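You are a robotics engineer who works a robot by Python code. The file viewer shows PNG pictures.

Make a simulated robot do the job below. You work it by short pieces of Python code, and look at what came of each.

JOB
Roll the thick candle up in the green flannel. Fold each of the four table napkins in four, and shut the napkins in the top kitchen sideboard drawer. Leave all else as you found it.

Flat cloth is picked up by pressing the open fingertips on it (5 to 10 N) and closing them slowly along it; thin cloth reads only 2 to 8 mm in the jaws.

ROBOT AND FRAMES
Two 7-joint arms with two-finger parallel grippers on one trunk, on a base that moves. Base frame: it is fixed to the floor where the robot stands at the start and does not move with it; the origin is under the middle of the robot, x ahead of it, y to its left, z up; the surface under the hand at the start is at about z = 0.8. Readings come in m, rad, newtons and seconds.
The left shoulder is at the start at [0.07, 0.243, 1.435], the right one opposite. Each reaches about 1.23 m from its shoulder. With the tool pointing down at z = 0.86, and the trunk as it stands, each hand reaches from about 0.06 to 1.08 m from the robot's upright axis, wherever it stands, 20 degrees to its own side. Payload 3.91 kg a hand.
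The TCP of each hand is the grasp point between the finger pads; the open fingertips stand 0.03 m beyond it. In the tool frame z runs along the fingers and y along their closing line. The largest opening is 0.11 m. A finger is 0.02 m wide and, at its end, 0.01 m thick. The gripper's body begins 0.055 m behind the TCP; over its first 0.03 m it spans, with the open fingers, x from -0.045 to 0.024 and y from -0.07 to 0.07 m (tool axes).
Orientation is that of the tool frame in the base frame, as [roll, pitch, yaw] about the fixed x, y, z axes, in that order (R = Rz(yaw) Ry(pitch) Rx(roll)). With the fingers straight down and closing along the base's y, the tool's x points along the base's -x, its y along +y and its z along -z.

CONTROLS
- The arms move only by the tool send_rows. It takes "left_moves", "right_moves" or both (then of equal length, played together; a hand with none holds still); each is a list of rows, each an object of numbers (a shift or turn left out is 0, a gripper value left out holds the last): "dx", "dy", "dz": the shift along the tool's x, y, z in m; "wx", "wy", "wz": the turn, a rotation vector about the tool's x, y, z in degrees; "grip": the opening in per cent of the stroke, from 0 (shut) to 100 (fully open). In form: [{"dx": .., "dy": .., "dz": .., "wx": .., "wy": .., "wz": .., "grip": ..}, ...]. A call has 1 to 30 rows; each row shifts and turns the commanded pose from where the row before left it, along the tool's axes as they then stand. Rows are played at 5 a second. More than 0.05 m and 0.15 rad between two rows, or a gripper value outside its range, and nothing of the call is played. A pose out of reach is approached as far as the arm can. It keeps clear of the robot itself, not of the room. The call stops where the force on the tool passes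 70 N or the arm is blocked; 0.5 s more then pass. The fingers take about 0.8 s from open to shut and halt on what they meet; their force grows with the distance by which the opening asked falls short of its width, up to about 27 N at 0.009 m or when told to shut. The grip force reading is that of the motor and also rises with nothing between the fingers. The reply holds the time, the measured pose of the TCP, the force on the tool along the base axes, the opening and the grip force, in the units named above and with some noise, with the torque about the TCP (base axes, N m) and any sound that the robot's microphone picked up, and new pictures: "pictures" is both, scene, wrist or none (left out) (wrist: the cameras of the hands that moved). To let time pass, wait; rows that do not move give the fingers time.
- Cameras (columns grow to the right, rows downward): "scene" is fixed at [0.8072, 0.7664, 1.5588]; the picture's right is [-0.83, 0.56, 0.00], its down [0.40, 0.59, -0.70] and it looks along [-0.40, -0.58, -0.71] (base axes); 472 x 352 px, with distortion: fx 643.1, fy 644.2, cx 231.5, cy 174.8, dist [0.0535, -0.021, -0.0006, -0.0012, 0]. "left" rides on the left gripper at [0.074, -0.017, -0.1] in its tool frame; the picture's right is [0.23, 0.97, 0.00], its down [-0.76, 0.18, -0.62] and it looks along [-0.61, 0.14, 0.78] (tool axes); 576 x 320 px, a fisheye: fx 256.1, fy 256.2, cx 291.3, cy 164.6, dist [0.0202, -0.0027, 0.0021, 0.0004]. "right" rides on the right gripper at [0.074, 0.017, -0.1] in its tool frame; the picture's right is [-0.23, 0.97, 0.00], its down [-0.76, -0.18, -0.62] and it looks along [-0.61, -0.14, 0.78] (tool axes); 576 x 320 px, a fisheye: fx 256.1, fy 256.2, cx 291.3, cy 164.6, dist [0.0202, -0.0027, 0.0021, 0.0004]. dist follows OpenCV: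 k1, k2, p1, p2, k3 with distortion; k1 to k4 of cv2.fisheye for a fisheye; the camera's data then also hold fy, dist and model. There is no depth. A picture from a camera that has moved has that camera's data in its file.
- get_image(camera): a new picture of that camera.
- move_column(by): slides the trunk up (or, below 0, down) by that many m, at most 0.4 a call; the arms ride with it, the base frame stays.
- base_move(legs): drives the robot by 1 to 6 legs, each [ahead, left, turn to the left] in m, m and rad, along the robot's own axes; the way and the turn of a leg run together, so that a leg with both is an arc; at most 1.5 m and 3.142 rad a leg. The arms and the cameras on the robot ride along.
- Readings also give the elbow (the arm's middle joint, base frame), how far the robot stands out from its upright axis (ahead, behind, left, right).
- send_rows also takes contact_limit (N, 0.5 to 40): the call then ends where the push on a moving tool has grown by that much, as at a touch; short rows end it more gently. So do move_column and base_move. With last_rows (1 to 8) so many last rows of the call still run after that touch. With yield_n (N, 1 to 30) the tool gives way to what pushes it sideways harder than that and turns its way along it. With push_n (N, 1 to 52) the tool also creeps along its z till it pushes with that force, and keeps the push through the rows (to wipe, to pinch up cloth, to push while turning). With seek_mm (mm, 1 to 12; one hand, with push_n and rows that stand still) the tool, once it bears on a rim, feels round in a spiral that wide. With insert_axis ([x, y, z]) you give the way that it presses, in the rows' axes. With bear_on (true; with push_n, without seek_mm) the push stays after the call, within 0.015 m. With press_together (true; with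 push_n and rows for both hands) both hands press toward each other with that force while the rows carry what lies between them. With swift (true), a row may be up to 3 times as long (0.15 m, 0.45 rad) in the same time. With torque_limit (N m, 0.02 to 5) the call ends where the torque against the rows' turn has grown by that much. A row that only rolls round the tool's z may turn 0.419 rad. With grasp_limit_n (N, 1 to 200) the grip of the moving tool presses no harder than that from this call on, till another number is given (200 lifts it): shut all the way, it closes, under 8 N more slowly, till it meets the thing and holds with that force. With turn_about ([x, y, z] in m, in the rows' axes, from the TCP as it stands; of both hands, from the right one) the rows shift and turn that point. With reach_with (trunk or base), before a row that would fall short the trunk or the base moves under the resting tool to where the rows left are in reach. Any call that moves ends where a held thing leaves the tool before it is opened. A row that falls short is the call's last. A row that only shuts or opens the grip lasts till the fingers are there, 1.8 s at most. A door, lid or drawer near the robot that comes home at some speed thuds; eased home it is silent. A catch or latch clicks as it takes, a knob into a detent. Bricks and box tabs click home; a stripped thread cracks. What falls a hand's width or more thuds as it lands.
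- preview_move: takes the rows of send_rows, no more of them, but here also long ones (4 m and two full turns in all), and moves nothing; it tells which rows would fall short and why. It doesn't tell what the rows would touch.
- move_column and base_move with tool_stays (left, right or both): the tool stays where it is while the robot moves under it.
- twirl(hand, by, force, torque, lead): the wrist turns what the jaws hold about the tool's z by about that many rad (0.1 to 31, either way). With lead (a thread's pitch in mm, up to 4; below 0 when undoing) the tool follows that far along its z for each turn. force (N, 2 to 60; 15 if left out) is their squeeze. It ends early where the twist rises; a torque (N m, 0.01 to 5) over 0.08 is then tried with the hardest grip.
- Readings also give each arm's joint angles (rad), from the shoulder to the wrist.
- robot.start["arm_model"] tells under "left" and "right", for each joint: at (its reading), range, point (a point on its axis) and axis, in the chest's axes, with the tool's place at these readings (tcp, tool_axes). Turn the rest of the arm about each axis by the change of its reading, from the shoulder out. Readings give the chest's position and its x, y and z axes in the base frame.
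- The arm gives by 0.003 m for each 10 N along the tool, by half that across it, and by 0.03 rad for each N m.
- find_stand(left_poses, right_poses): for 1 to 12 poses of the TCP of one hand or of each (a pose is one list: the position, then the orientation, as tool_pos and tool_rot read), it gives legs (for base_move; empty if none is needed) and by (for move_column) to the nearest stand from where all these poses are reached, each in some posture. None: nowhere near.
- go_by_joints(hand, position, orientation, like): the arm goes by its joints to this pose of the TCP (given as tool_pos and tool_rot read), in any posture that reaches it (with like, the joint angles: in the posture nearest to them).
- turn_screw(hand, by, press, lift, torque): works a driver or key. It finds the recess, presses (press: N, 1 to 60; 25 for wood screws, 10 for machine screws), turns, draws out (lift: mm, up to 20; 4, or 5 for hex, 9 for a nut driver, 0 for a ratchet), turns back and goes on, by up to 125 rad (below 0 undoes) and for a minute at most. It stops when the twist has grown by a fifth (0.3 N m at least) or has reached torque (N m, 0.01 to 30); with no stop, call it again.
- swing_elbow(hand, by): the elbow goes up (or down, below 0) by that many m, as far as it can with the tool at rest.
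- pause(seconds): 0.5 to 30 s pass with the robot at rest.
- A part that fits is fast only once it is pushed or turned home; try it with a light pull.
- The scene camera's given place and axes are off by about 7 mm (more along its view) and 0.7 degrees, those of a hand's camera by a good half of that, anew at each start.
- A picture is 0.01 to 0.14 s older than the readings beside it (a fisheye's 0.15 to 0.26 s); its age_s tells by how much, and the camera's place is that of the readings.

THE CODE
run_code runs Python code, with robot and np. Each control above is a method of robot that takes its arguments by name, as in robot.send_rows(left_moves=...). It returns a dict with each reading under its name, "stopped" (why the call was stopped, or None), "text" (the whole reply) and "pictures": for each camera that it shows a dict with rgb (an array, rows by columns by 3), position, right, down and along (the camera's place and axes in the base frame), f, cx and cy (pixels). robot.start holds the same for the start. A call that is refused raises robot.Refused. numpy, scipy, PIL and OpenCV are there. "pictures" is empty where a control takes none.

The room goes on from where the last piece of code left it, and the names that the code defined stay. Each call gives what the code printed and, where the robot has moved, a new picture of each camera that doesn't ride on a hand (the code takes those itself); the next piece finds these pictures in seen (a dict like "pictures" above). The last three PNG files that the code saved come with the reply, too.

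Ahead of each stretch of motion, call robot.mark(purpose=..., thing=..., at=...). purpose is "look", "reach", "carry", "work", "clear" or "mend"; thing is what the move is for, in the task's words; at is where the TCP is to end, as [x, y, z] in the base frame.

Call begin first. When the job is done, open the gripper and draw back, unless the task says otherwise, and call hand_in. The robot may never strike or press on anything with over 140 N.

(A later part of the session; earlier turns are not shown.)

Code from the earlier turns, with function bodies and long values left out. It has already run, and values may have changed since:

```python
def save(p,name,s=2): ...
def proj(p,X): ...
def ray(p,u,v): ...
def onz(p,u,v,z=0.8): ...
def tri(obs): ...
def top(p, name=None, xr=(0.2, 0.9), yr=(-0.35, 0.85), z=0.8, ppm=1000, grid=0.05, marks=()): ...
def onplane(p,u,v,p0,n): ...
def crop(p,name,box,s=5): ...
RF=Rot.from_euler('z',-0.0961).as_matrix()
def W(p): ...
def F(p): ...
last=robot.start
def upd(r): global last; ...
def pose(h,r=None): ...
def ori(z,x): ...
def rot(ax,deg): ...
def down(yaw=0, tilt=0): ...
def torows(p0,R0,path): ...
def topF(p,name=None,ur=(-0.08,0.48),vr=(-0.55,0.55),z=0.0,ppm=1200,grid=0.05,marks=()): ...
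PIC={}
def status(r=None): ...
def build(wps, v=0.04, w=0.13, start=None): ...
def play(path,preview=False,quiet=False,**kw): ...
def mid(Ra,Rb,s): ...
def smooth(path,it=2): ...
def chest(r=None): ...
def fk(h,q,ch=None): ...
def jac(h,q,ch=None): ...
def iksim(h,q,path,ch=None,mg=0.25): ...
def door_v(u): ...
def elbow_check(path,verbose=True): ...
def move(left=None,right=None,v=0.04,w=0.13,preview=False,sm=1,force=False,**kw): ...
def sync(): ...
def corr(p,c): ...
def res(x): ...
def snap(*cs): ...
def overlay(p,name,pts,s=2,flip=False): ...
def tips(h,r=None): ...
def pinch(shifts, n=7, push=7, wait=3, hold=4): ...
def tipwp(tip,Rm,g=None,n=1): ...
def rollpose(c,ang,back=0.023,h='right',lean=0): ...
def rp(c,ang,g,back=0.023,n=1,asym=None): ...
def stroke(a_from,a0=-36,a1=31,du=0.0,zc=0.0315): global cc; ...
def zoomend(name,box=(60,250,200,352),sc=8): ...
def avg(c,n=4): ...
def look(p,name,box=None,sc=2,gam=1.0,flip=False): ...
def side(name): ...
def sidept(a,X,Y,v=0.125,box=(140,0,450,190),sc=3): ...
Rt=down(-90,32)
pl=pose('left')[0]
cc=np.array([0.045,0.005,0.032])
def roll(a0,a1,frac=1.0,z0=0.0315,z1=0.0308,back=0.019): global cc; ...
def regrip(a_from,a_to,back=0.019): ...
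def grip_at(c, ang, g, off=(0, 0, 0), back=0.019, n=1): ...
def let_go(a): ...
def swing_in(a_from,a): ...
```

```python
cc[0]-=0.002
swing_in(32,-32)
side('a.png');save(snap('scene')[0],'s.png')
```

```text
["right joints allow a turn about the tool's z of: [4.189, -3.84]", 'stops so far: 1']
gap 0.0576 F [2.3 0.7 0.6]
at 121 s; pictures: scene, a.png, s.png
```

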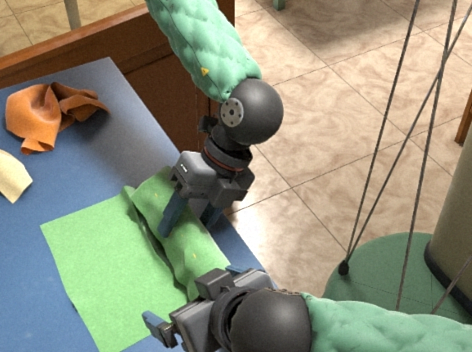

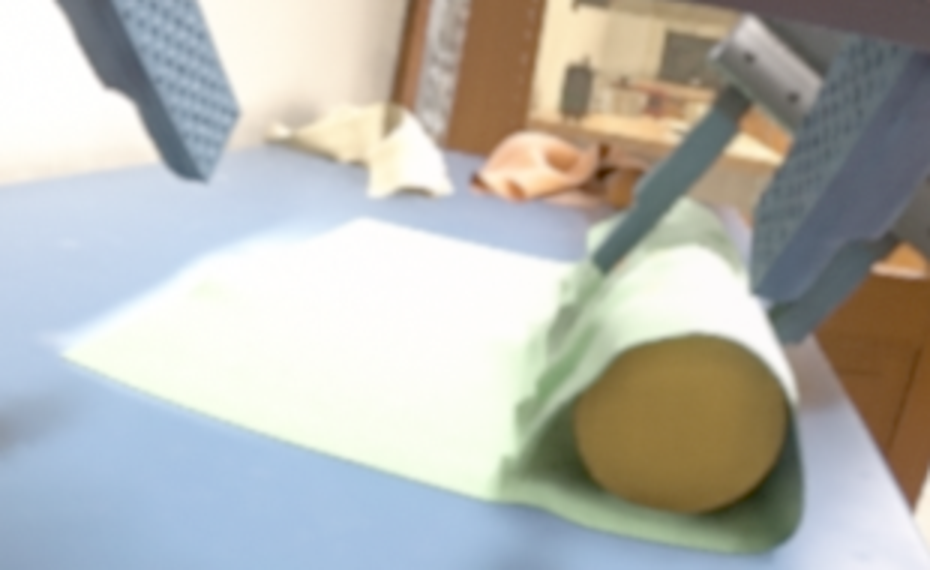

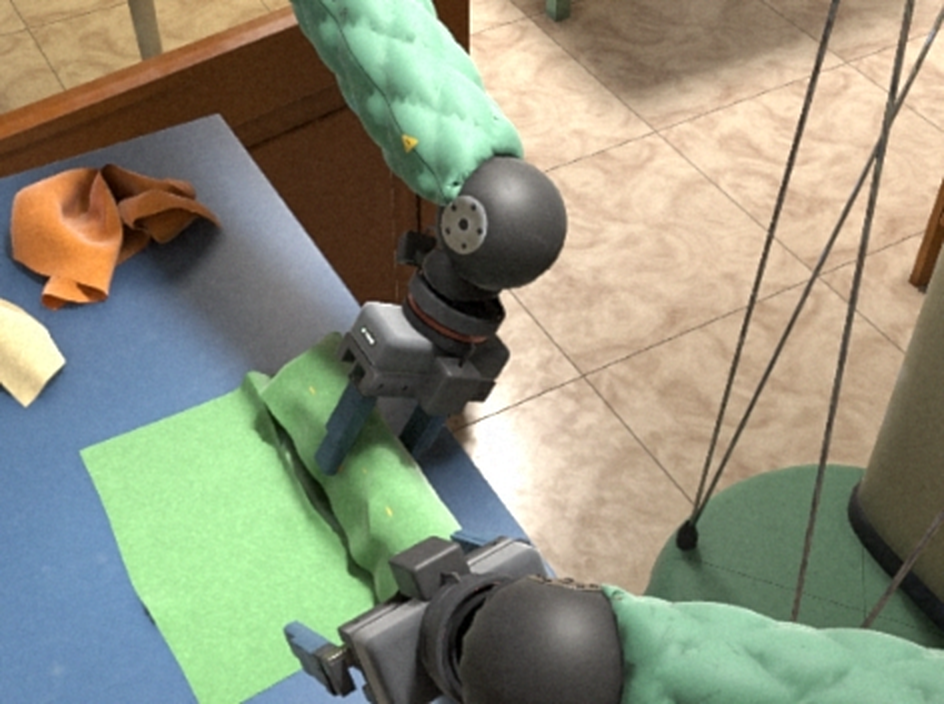

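```python
roll(-32,32,0.8,z0=0.035,z1=0.031)
side('a.png');save(snap('right')[0],'r.png');save(snap('scene')[0],'s.png')
```

```text
["right joints allow a turn about the tool's z of: [3.665, -2.443]", 'stops so far: 1']
u 0.112 gap 0.0561 F [1.2 1.2 0.1]
at 123 s; pictures: scene, a.png, r.png, s.png
```

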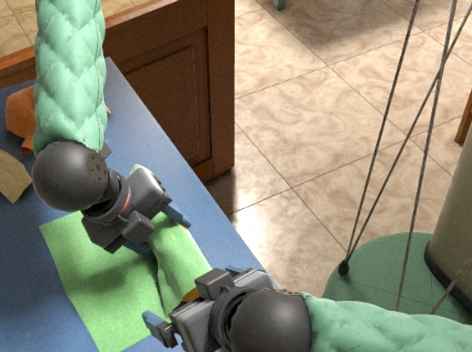

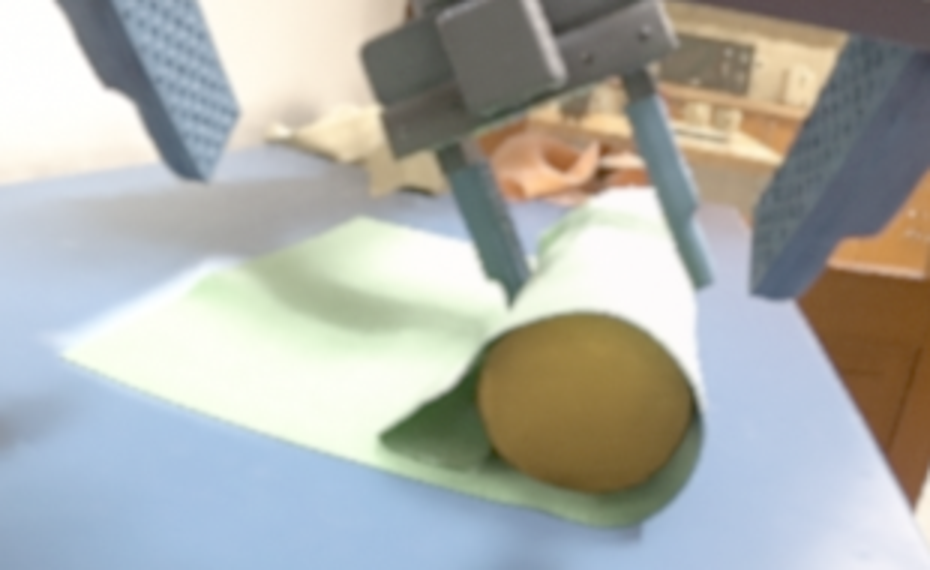

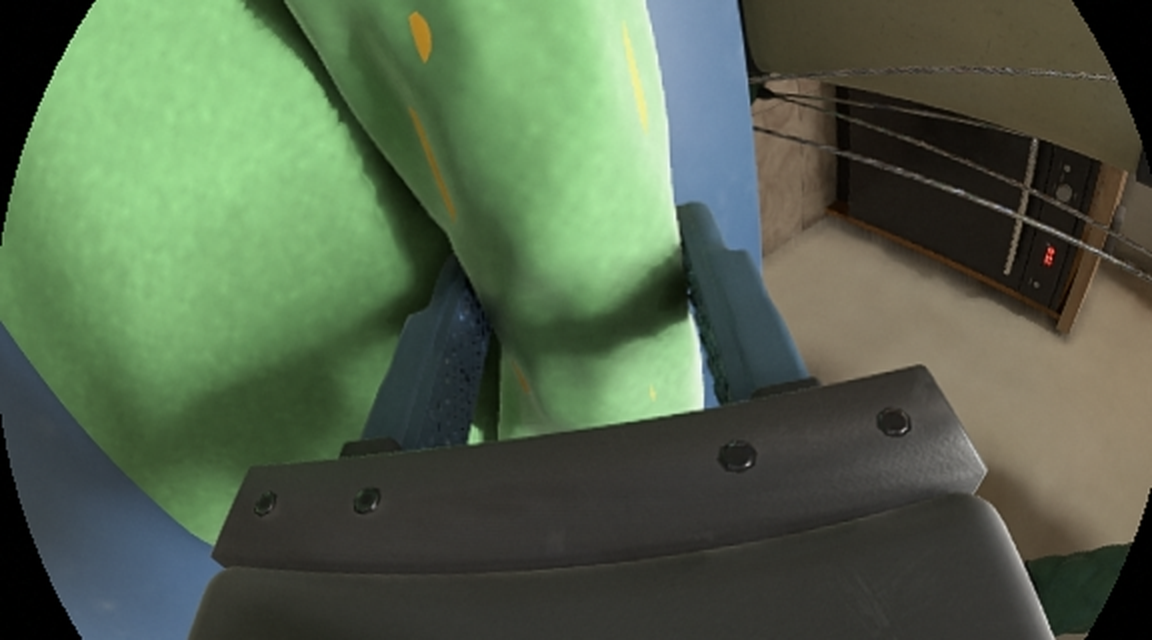

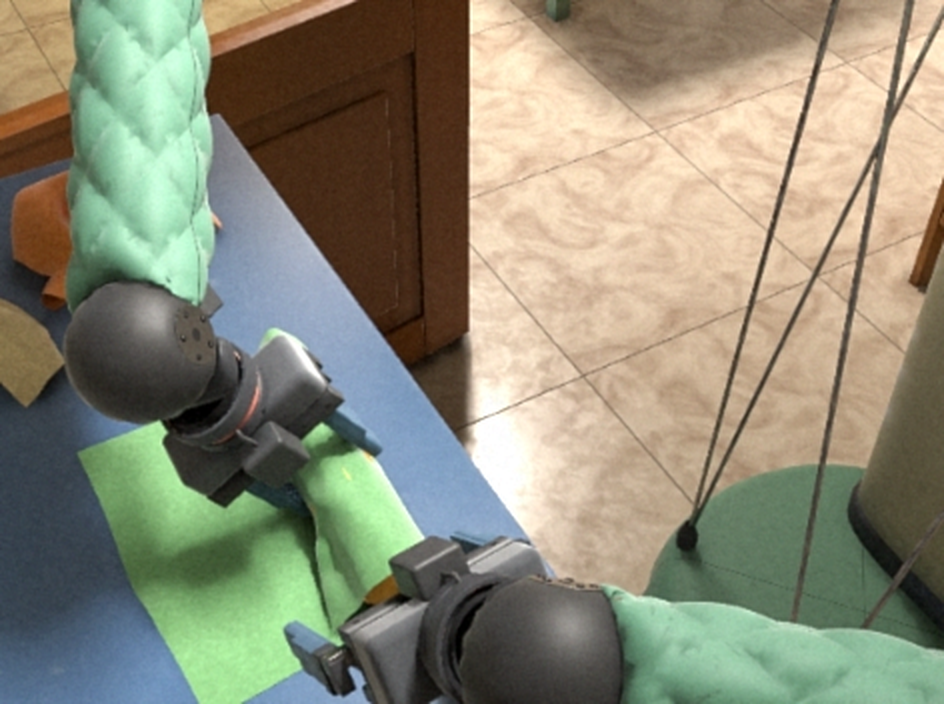

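```python
let_go(32);cc[0]-=0.001;swing_in(32,-32);roll(-32,32,0.95,z0=0.032,z1=0.0315);side('a.png')
let_go(32);cc[0]-=0.001;swing_in(32,-32);roll(-32,32,0.95,z0=0.032,z1=0.032);side('b.png');save(snap('scene')[0],'s.png')
```

```text
["right joints allow a turn about the tool's z of: [3.84, -2.443]", 'stops so far: 1']
   ["right joints allow a turn about the tool's z of: [4.189, -3.84]", 'stops so far: 1']
gap 0.0618 F [-0.6  0.7 -0.3]
   ["right joints allow a turn about the tool's z of: [3.665, -2.269]", 'stops so far: 1']
u 0.142 gap 0.0561 F [ 1.1  0.3 -2. ]
   ["right joints allow a turn about the tool's z of: [3.665, -2.443]", 'stops so far: 1']
   ["right joints allow a turn about the tool's z of: [4.189, -3.665]", 'stops so far: 1']
gap 0.059 F [-1.4 -0.  -0.7]
   ["right joints allow a turn about the tool's z of: [3.84, -2.269]", 'stops so far: 1']
u 0.173 gap 0.0561 F [ 0.1  0.8 -2.3]
at 137 s; pictures: scene, a.png, b.png, s.png
```

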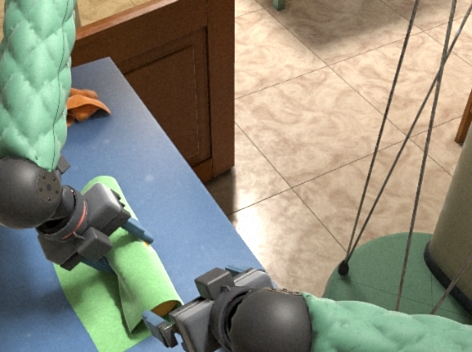

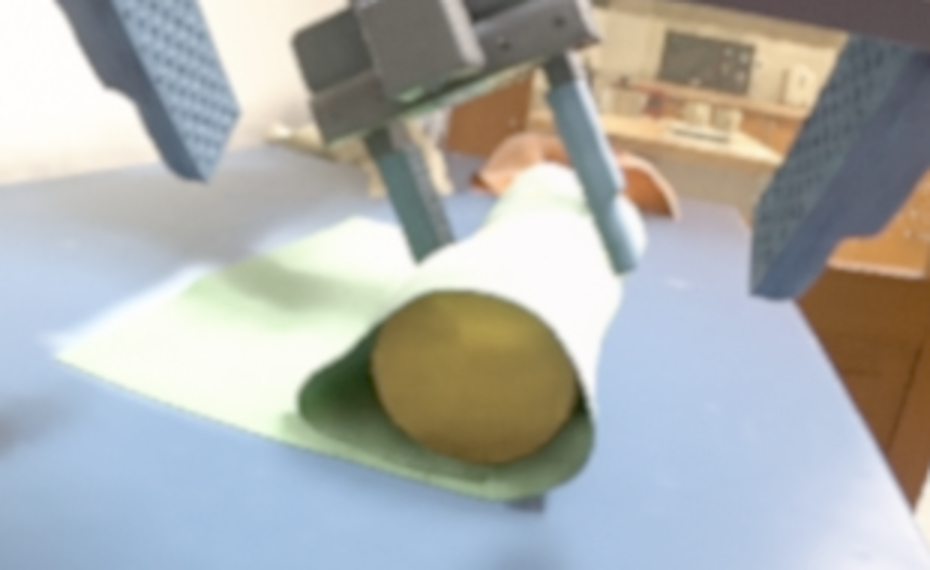

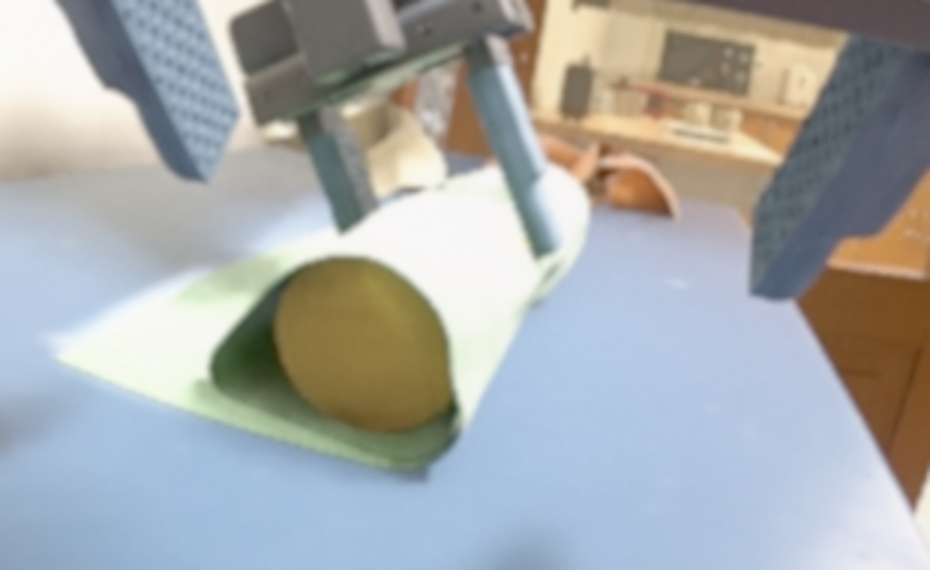

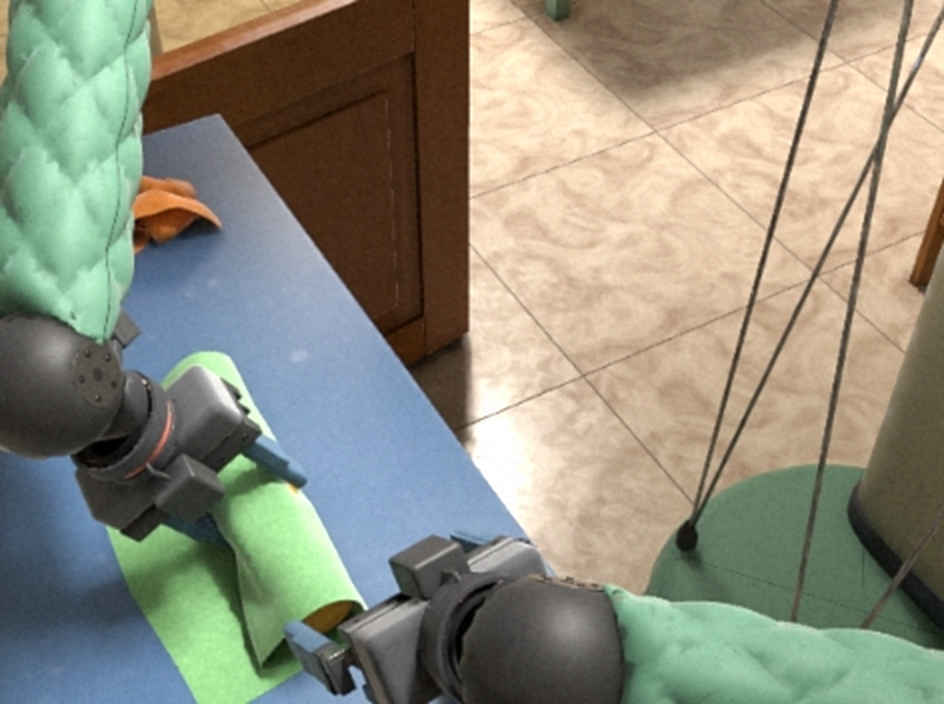

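```python
status();print(cc)
topF(snap('scene')[0],'ts.png',ur=(0.05,0.38),vr=(-0.2,0.2),ppm=2000)
```

```text
t 137.1 stopped None
left p [0.1398 0.1696 0.0996] z [ 0.07 -0.76 -0.64] x [-0.06  0.64 -0.77] gap 0.11 gf 0.2 F [-0.   0.1  0.2] elb [-0.28  0.62  0.25] q [ 0.39  0.73 -0.78  1.8   1.46 -0.98 -0.98]
right p [0.1842 0.0054 0.047 ] z [-0.52  0.01 -0.85] x [-0.   -1.   -0.01] gap 0.0561 gf 16.2 F [ 0.1  0.8 -2.3] elb [ 0.02 -0.36  0.45] q [ 1.23  0.37 -1.86  1.32  1.81 -1.4  -0.67]
[0.1726 0.005  0.032 ]
at 137 s; pictures: ts.png
```

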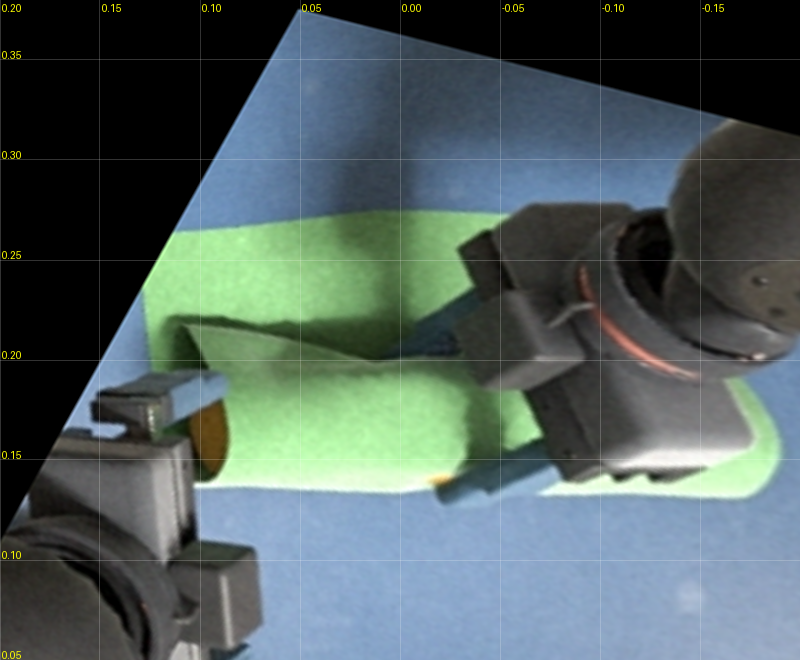

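```python
let_go(32);cc[0]-=0.001;swing_in(32,-32);roll(-32,32,0.92,z0=0.032,z1=0.0318)
let_go(32);cc[0]-=0.001;swing_in(32,-32);roll(-32,28,0.92,z0=0.032,z1=0.0318)
side('a.png');save(snap('scene')[0],'s.png');topF(PIC['scene'],'ts.png',ur=(0.05,0.38),vr=(-0.2,0.2),ppm=2000)
```

```text
["right joints allow a turn about the tool's z of: [3.84, -2.269]", 'stops so far: 1']
   ["right joints allow a turn about the tool's z of: [4.189, -3.665]", 'stops so far: 1']
gap 0.0579 F [3.4 0.8 0.6]
   ["right joints allow a turn about the tool's z of: [4.014, -2.269]", 'stops so far: 1']
u 0.202 gap 0.0565 F [ 0.3  0.  -2.9]
   ["right joints allow a turn about the tool's z of: [3.84, -2.269]", 'stops so far: 1']
   ["right joints allow a turn about the tool's z of: [4.189, -3.665]", 'stops so far: 1']
gap 0.0565 F [-0.9  0.8 -0.4]
   ["right joints allow a turn about the tool's z of: [4.014, -2.094]", 'stops so far: 1']
u 0.229 gap 0.0563 F [ 0.6  0.1 -2.3]
at 153 s; pictures: scene, a.png, s.png, ts.png
```

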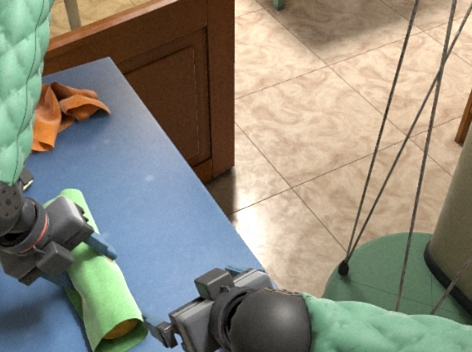

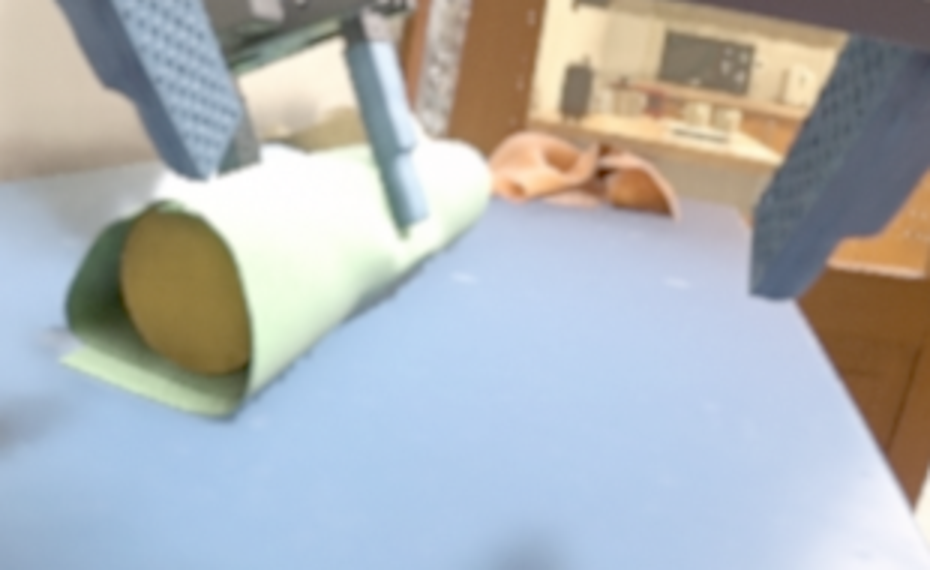

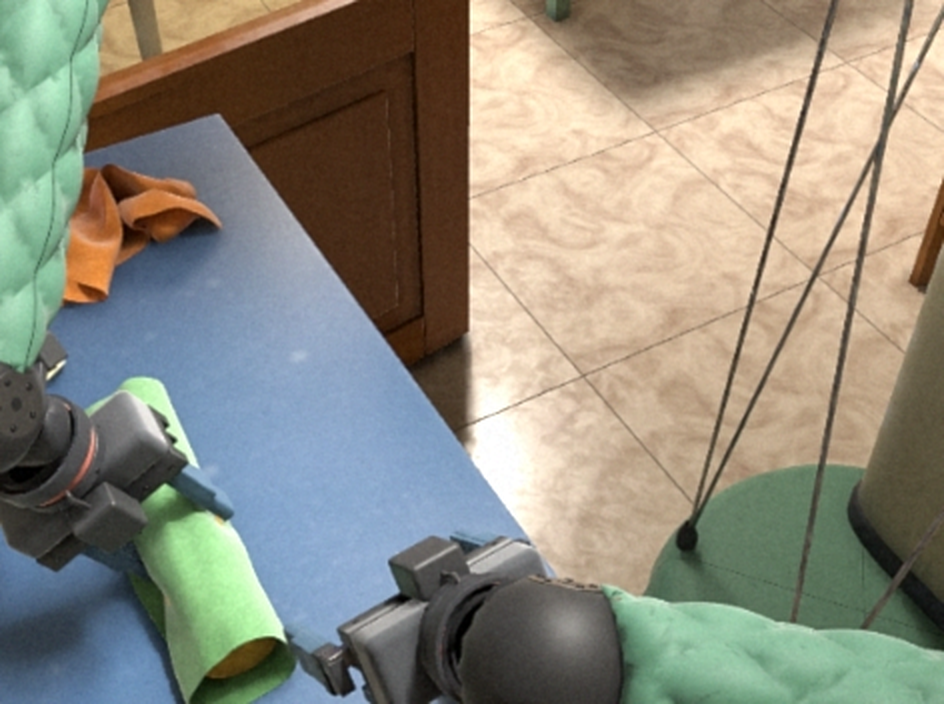

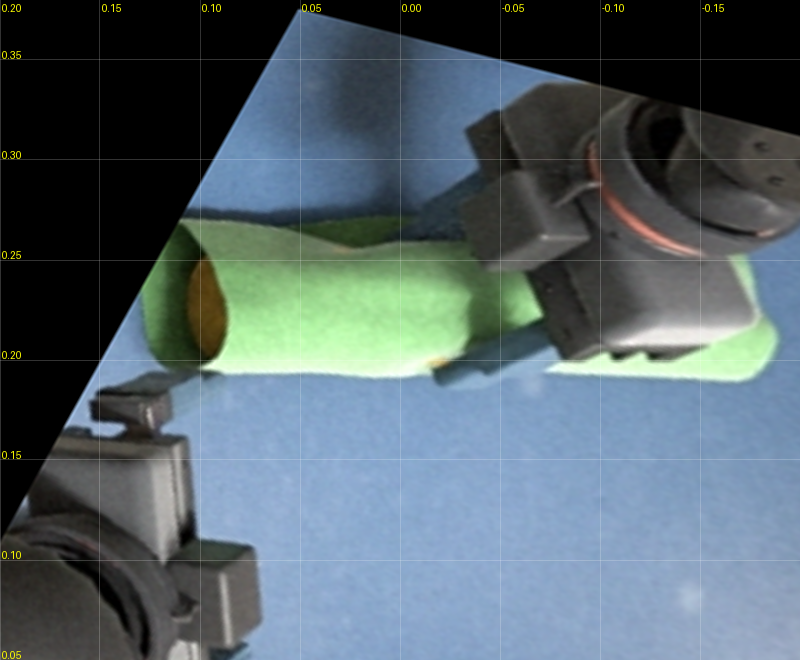

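```python
let_go(28);cc[0]-=0.001;swing_in(28,-32);roll(-32,14,0.9,z0=0.032,z1=0.0315)
side('a.png')
# new, deeper grip for carrying
move(right=[rp(cc,14,0.085,back=0.019,n=2,asym=0),rp(cc,10,0.105,back=0.045,n=2,asym=0),rp(cc,-10,0.11,back=0.05,asym=0),
 grip_at(cc,-24,0.11,(-0.022,0,0.012),back=0.015),grip_at(cc,-24,0.11,(-0.022,0,0.002),back=0.015),grip_at(cc,-24,0.085,(-0.008,0,0.001),back=0.015,n=2),grip_at(cc,-24,0.062,(-0.002,0,0),back=0.015,n=2),grip_at(cc,-24,0.0,back=0.015)],sm=0,w=0.148,grasp_limit_n=25)
side('b.png');save(snap('scene')[0],'s.png')
```

```text
["right joints allow a turn about the tool's z of: [3.84, -2.269]", 'stops so far: 1']
   ["right joints allow a turn about the tool's z of: [4.189, -3.665]", 'stops so far: 1']
gap 0.0565 F [-0.1  0.1 -0.5]
   ["right joints allow a turn about the tool's z of: [3.84, -2.269]", 'stops so far: 1']
u 0.250 gap 0.0563 F [ 0.5  0.7 -1.1]
   ["right joints allow a turn about the tool's z of: [4.189, -3.316]", 'stops so far: 1']
t 164.2 stopped None
left p [0.139  0.1696 0.0999] z [ 0.07 -0.76 -0.64] x [-0.06  0.64 -0.77] gap 0.11 gf 0.0 F [0.1 0.2 0.2] elb [-0.27  0.62  0.26] q [ 0.4   0.73 -0.79  1.8   1.47 -0.97 -0.98]
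right p [0.2437 0.005  0.0467] z [ 0.41 -0.   -0.91] x [ 0. -1.  0.] gap 0.0572 gf 26.5 F [-0.1  1.1  3.3] elb [ 0.04 -0.38  0.53] q [ 1.41  0.39 -2.17  1.63  0.8  -0.91  0.13]
at 164 s; pictures: scene, a.png, b.png, s.png
```

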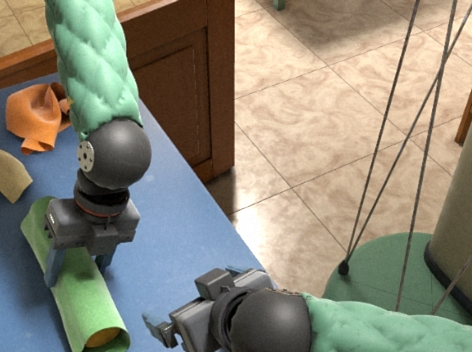

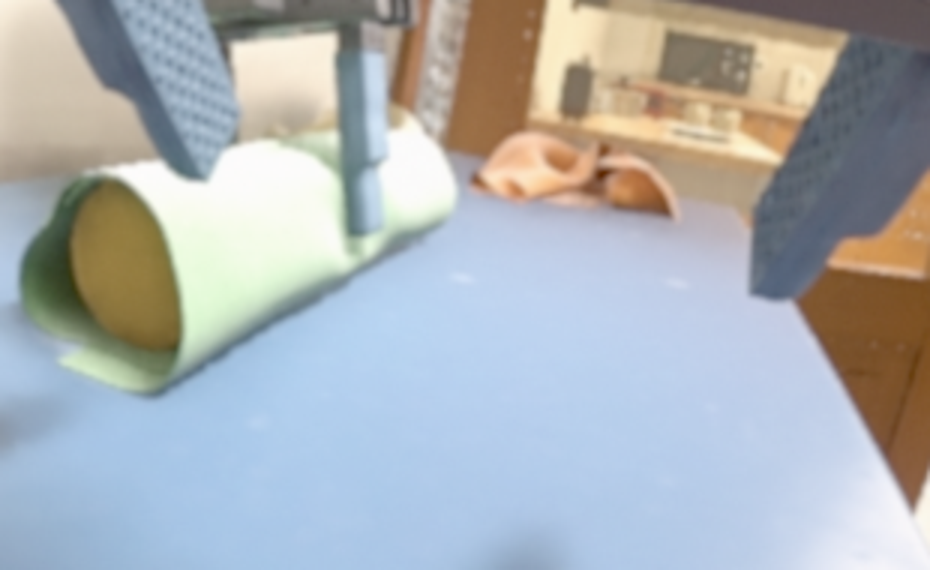

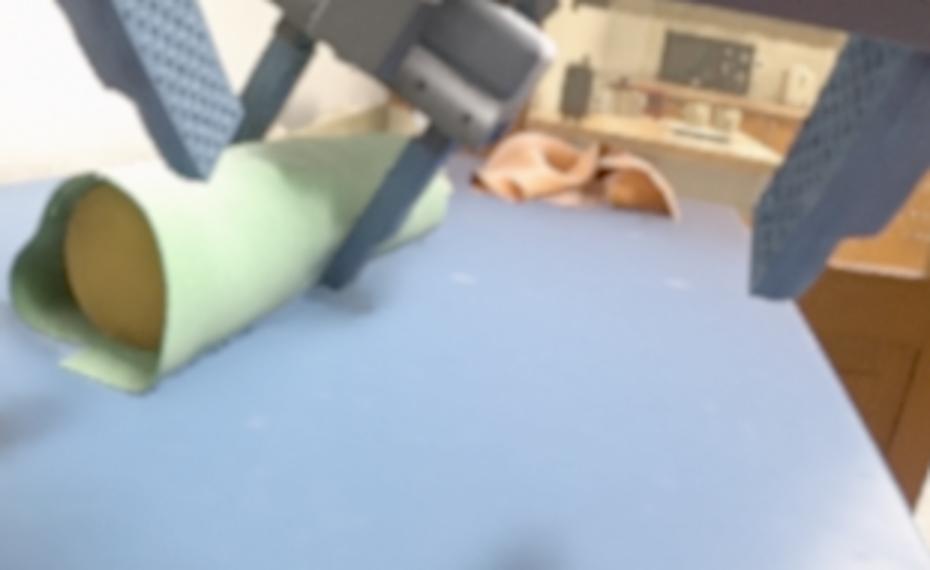

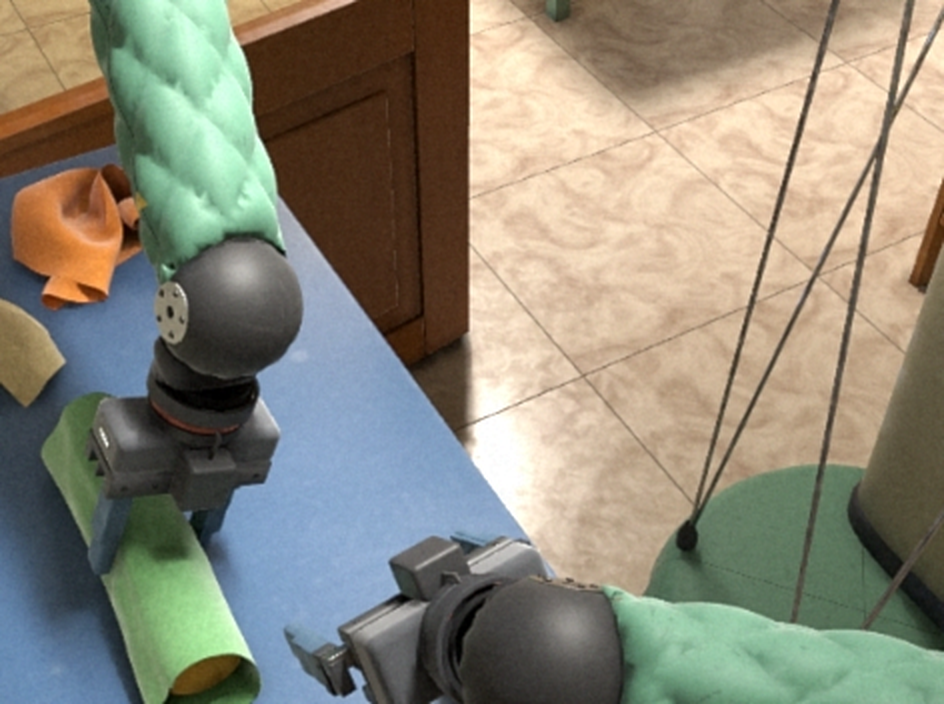

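```python
robot.mark(purpose='carry',thing='candle rolled in the green flannel',at=list(W(rollpose([0.35,0.005,0.032],-24,0.015)[0])))
Rw=[rp([0.252,0.005,0.05],-24,0.0,back=0.015,n=2),rp([0.29,0.005,0.066],-24,0.0,back=0.015,n=2),rp([0.372,0.005,0.066],-24,0.0,back=0.015,n=4)]
Lw=[([0.15,0.17,0.11],None),([0.19,0.175,0.125],down(-80,48)),([0.26,0.18,0.13],down(-70,48))]
move(left=Lw,right=Rw)
a=avg('left',3);look(a,'a.png',None,2,0.7,True);save(snap('right')[0],'r.png')
```

```text
["left joints allow a turn about the tool's z of: [2.269, -4.189]", "right joints allow a turn about the tool's z of: [4.363, -2.967]", 'stops so far: 1']
t 166.3 stopped None
left p [0.2608 0.1796 0.1299] z [ 0.25 -0.7  -0.67] x [-0.23  0.62 -0.75] gap 0.11 gf 0.1 F [-0.1  0.3  0.2] elb [-0.21  0.59  0.26] q [ 0.52  0.65 -0.76  1.66  1.33 -0.94 -0.74]
right p [0.3662 0.0044 0.0785] z [ 0.41 -0.   -0.91] x [ 0. -1.  0.] gap 0.0565 gf 24.7 F [-1.   1.  -5.3] elb [ 0.06 -0.34  0.55] q [ 1.45  0.32 -2.15  1.38  1.03 -0.82 -0.13]
at 167 s; pictures: scene, a.png, r.png
```

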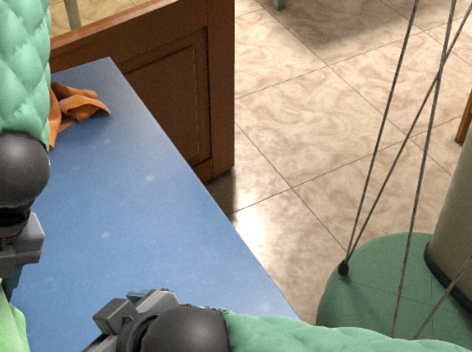

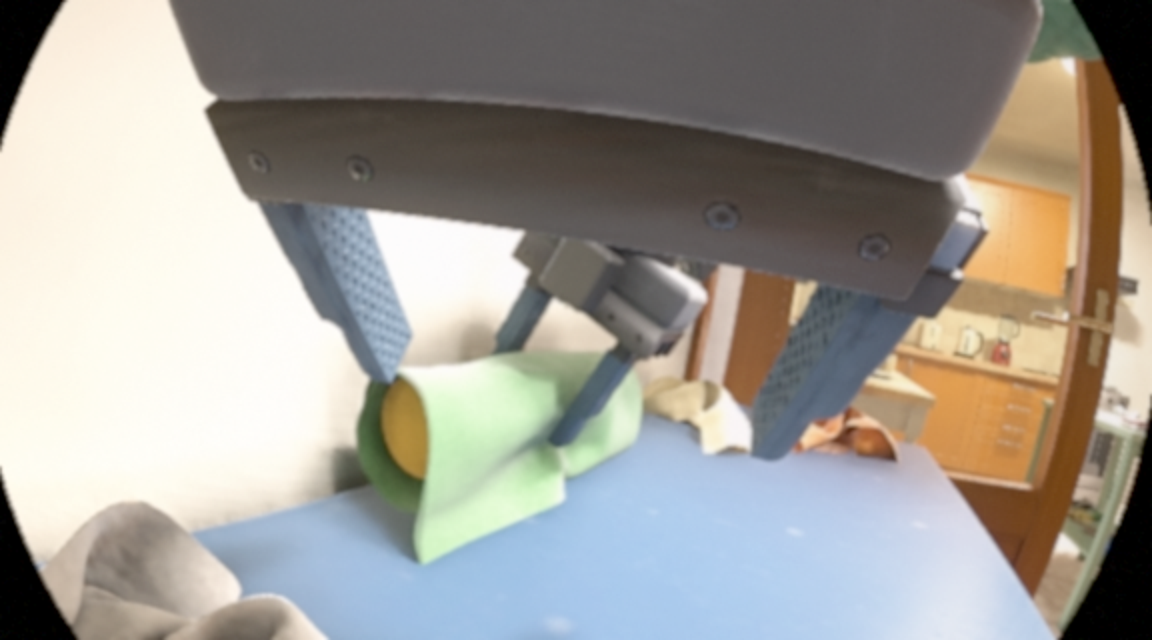

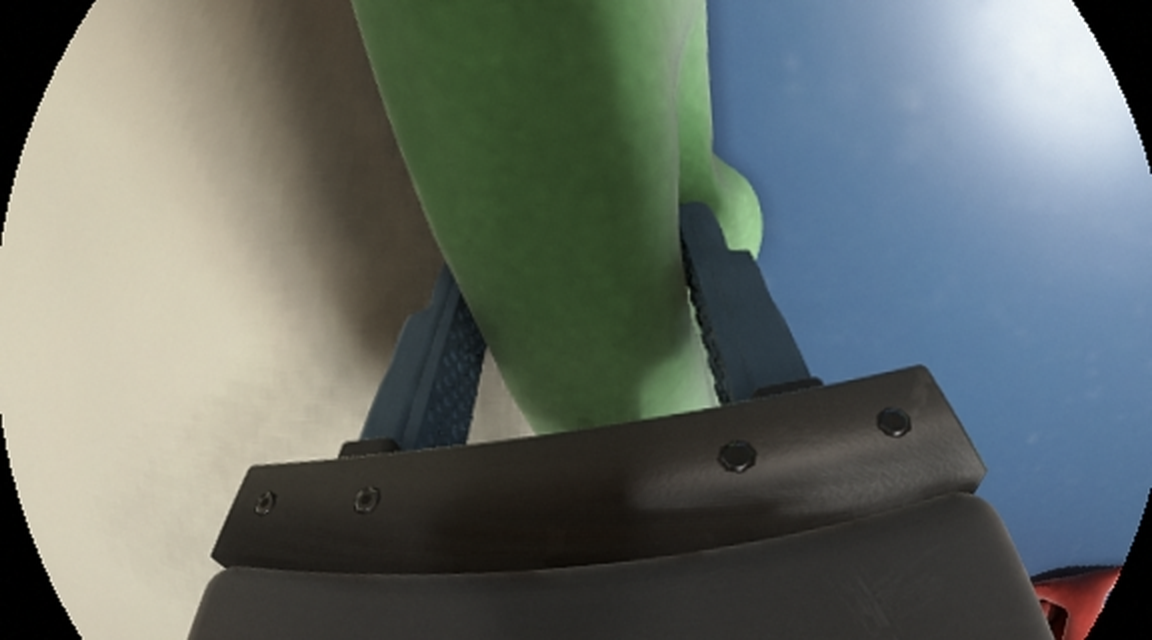

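```python
Rw=[rp([u,0.005,z],-24,0.0,back=0.015,n=2) for u,z in [(0.381,0.071),(0.374,0.063),(0.36,0.054),(0.345,0.043),(0.333,0.036)]]
move(right=Rw)
a=avg('left',3);look(a,'a.png',(250,10,450,170),4,0.7,True);save(snap('right')[0],'r.png')
```

```text
["right joints allow a turn about the tool's z of: [4.189, -3.142]", 'stops so far: 1']
t 169.3 stopped None
left p [0.2601 0.1791 0.13  ] z [ 0.26 -0.7  -0.67] x [-0.23  0.62 -0.75] gap 0.11 gf 0.0 F [0.2 0.3 0. ] elb [-0.21  0.59  0.26] q [ 0.52  0.65 -0.76  1.66  1.33 -0.94 -0.74]
right p [0.326  0.0055 0.0499] z [ 0.4   0.   -0.92] x [ 0. -1.  0.] gap 0.0565 gf 24.6 F [-0.2  0.8 -4.9] elb [ 0.05 -0.35  0.54] q [ 1.43  0.33 -2.16  1.44  0.95 -0.83 -0.04]
at 169 s; pictures: scene, a.png, r.png
```

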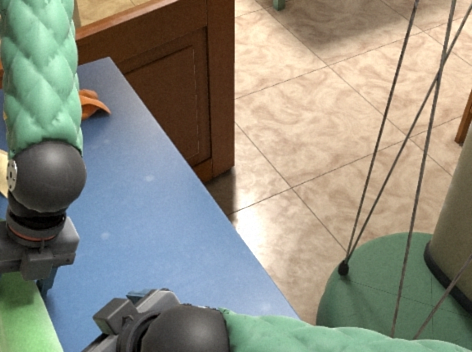

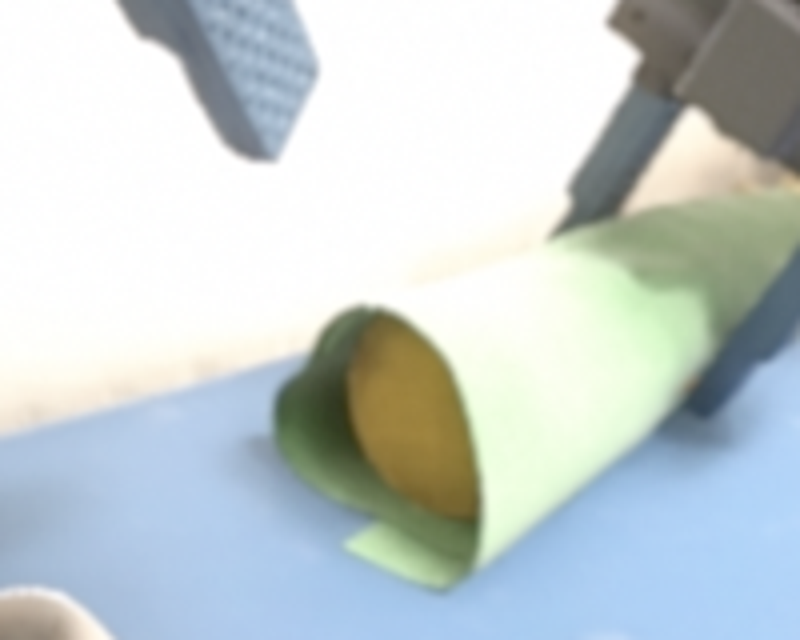

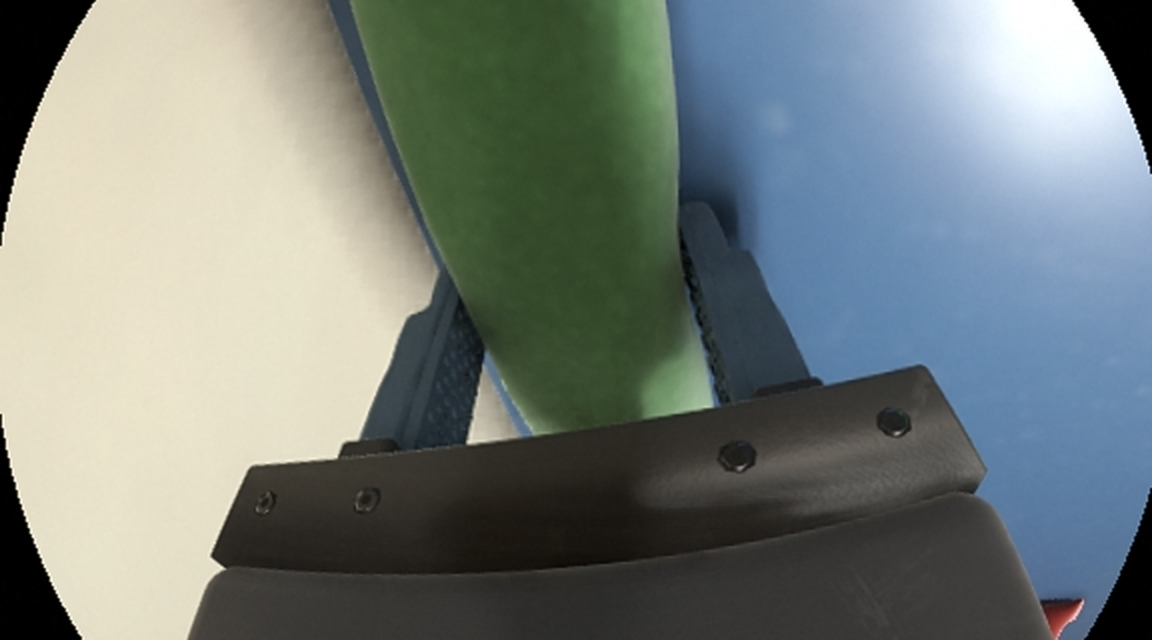

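```python
cc=np.array([0.331,0.005,0.032])
move(right=[rp(cc,-24,0.0,back=0.015,n=2)],sm=0,quiet=True);print(last['right_wrist_force'])
robot.mark(purpose='clear',thing='candle rolled in the green flannel',at=list(W([0.25,-0.02,0.13])))
move(right=[grip_at(cc,-24,0.072,(-0.005,0,0.001),back=0.015,n=2),grip_at(cc,-24,0.095,(-0.014,0,0.002),back=0.015,n=2),grip_at(cc,-24,0.10,(-0.022,0,0.025),back=0.015,n=1),([0.27,-0.01,0.12],rollpose(cc,-24)[1],0.1)],sm=0,grasp_limit_n=200)
upd(robot.pause(seconds=1))
a=avg('left',3);look(a,'a.png',(250,10,450,170),4,0.7,True);save(snap('right')[0],'r.png')
```

```text
off right [0.0006 0.0006 0.0032] 0.013
   ["right joints allow a turn about the tool's z of: [4.189, -3.142]", 'stops so far: 1']
[-0.4, 0.4, 5.3]
   ["right joints allow a turn about the tool's z of: [4.363, -3.316]", 'stops so far: 1']
t 173.6 stopped None
left p [0.2599 0.179  0.1301] z [ 0.25 -0.7  -0.67] x [-0.23  0.62 -0.75] gap 0.11 gf 0.1 F [0.4 0.4 0. ] elb [-0.21  0.59  0.26] q [ 0.52  0.65 -0.76  1.66  1.33 -0.94 -0.74]
right p [ 0.2692 -0.0117  0.1177] z [ 0.4  -0.   -0.92] x [-0. -1.  0.] gap 0.0999 gf 0.0 F [-0.3  0.7  0. ] elb [ 0.04 -0.4   0.58] q [ 1.52  0.43 -2.16  1.69  0.92 -0.93  0.04]
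at 175 s; pictures: scene, a.png, r.png
```

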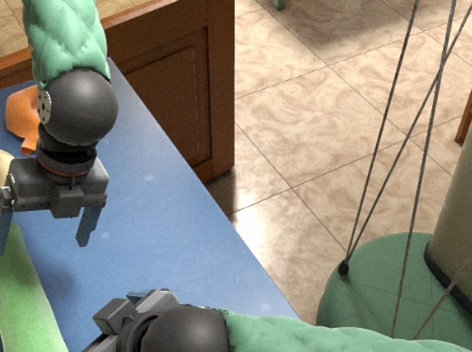

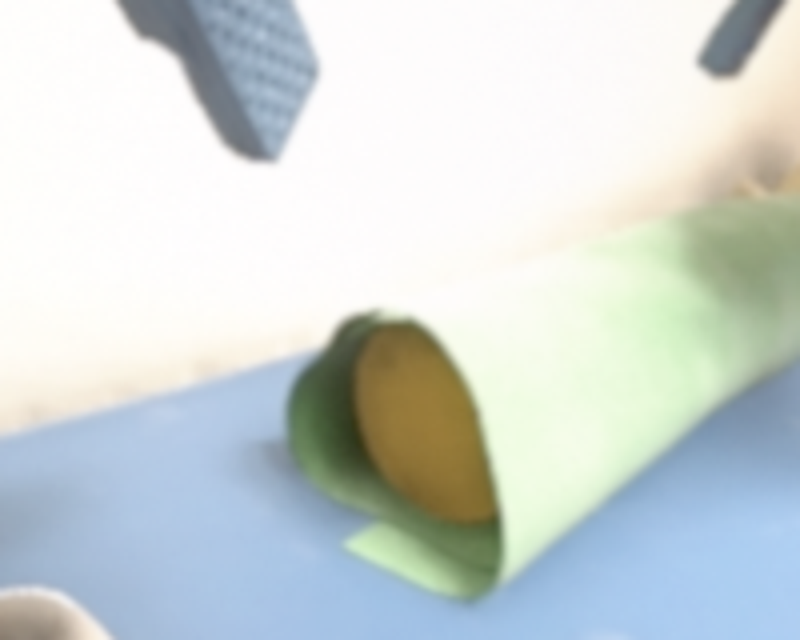

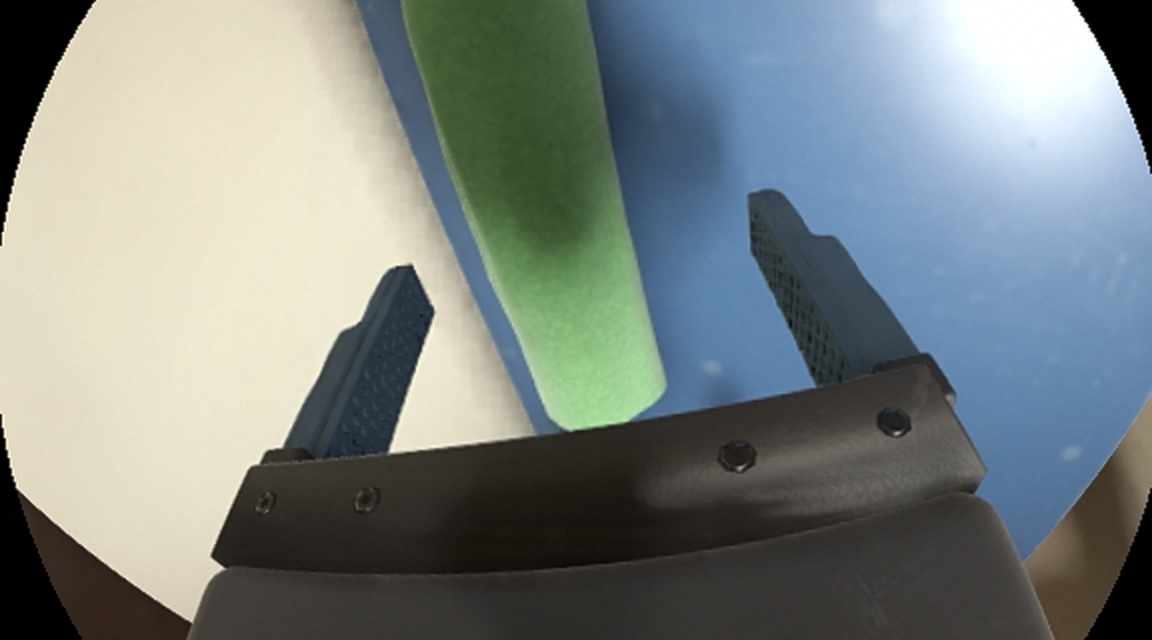

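```python
robot.mark(purpose='reach',thing='beige table napkin',at=list(W([0.24,-0.27,0.15])))
r=upd(robot.swing_elbow(hand='right',by=-0.33));sync();status()
Rw=[([0.24,-0.14,0.15],down(45,10)),([0.23,-0.29,0.16],down(0,5),0.11)]
Lw=[([0.19,0.2,0.17],down(-50,30)),([0.12,0.2,0.2],down(-20,15))]
move(right=Rw,left=Lw,preview=True)
```

```text
t 177.6 stopped None
left p [0.2602 0.1792 0.1297] z [ 0.25 -0.7  -0.67] x [-0.23  0.62 -0.75] gap 0.11 gf 0.0 F [0.2 0.  0.1] elb [-0.21  0.59  0.26] q [ 0.52  0.65 -0.76  1.65  1.34 -0.94 -0.74]
right p [ 0.2696 -0.0115  0.1174] z [ 0.4  -0.   -0.92] x [-0. -1.  0.] gap 0.0999 gf 0.2 F [-0.6  0.5 -0.3] elb [-0.13 -0.4   0.25] q [ 0.67  0.43 -0.98  1.68  0.44 -1.47 -0.64]
   left elbow clearance 0.23 at [-0.23  0.62  0.28] end [-0.22  0.6   0.27] minz 0.26 q_end [ 0.51  0.68 -0.8   2.08  0.72 -1.64  0.59] least margin j6 0.37
   right elbow clearance 0.25 at [-0.23 -0.51  0.25] end [-0.23 -0.51  0.25] minz 0.22 q_end [ 0.47  0.62 -0.49  1.73  0.72 -1.76  0.5 ] least margin j6 0.25
14 rows: every row is in reach
at 178 s; pictures: scene
```

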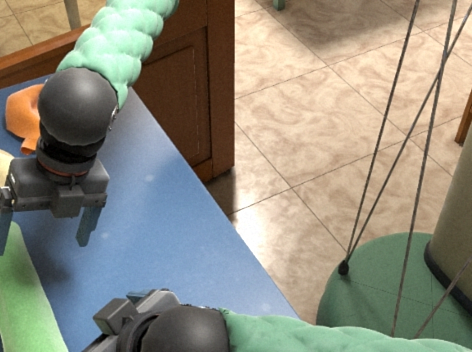

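```python
move(right=Rw,left=Lw)
RB=avg('right',3);LB=avg('left',3)
look(RB,'r.png',None,2,0.9,True);look(RB,'a.png',(130,0,450,230),4,0.9,True);look(LB,'l.png',None,2,0.9,True)
```

```text
["left joints allow a turn about the tool's z of: [4.014, -3.316]", "right joints allow a turn about the tool's z of: [3.142, -3.665]", 'stops so far: 1']
t 181.6 stopped None
left p [0.1205 0.2002 0.1993] z [ 0.25 -0.09 -0.97] x [-0.9   0.34 -0.26] gap 0.11 gf 0.0 F [0.3 0.  0.5] elb [-0.23  0.6   0.26] q [ 0.5   0.68 -0.79  2.1   0.71 -1.65  0.59]
right p [ 0.2314 -0.29    0.1599] z [ 0.09  0.01 -1.  ] x [-1.   -0.   -0.09] gap 0.1089 gf 0.0 F [-0.2  0.8  0. ] elb [-0.24 -0.47  0.21] q [ 0.41  0.54 -0.36  1.74  0.63 -1.83  0.41]
at 182 s; pictures: scene, r.png, a.png, l.png
```

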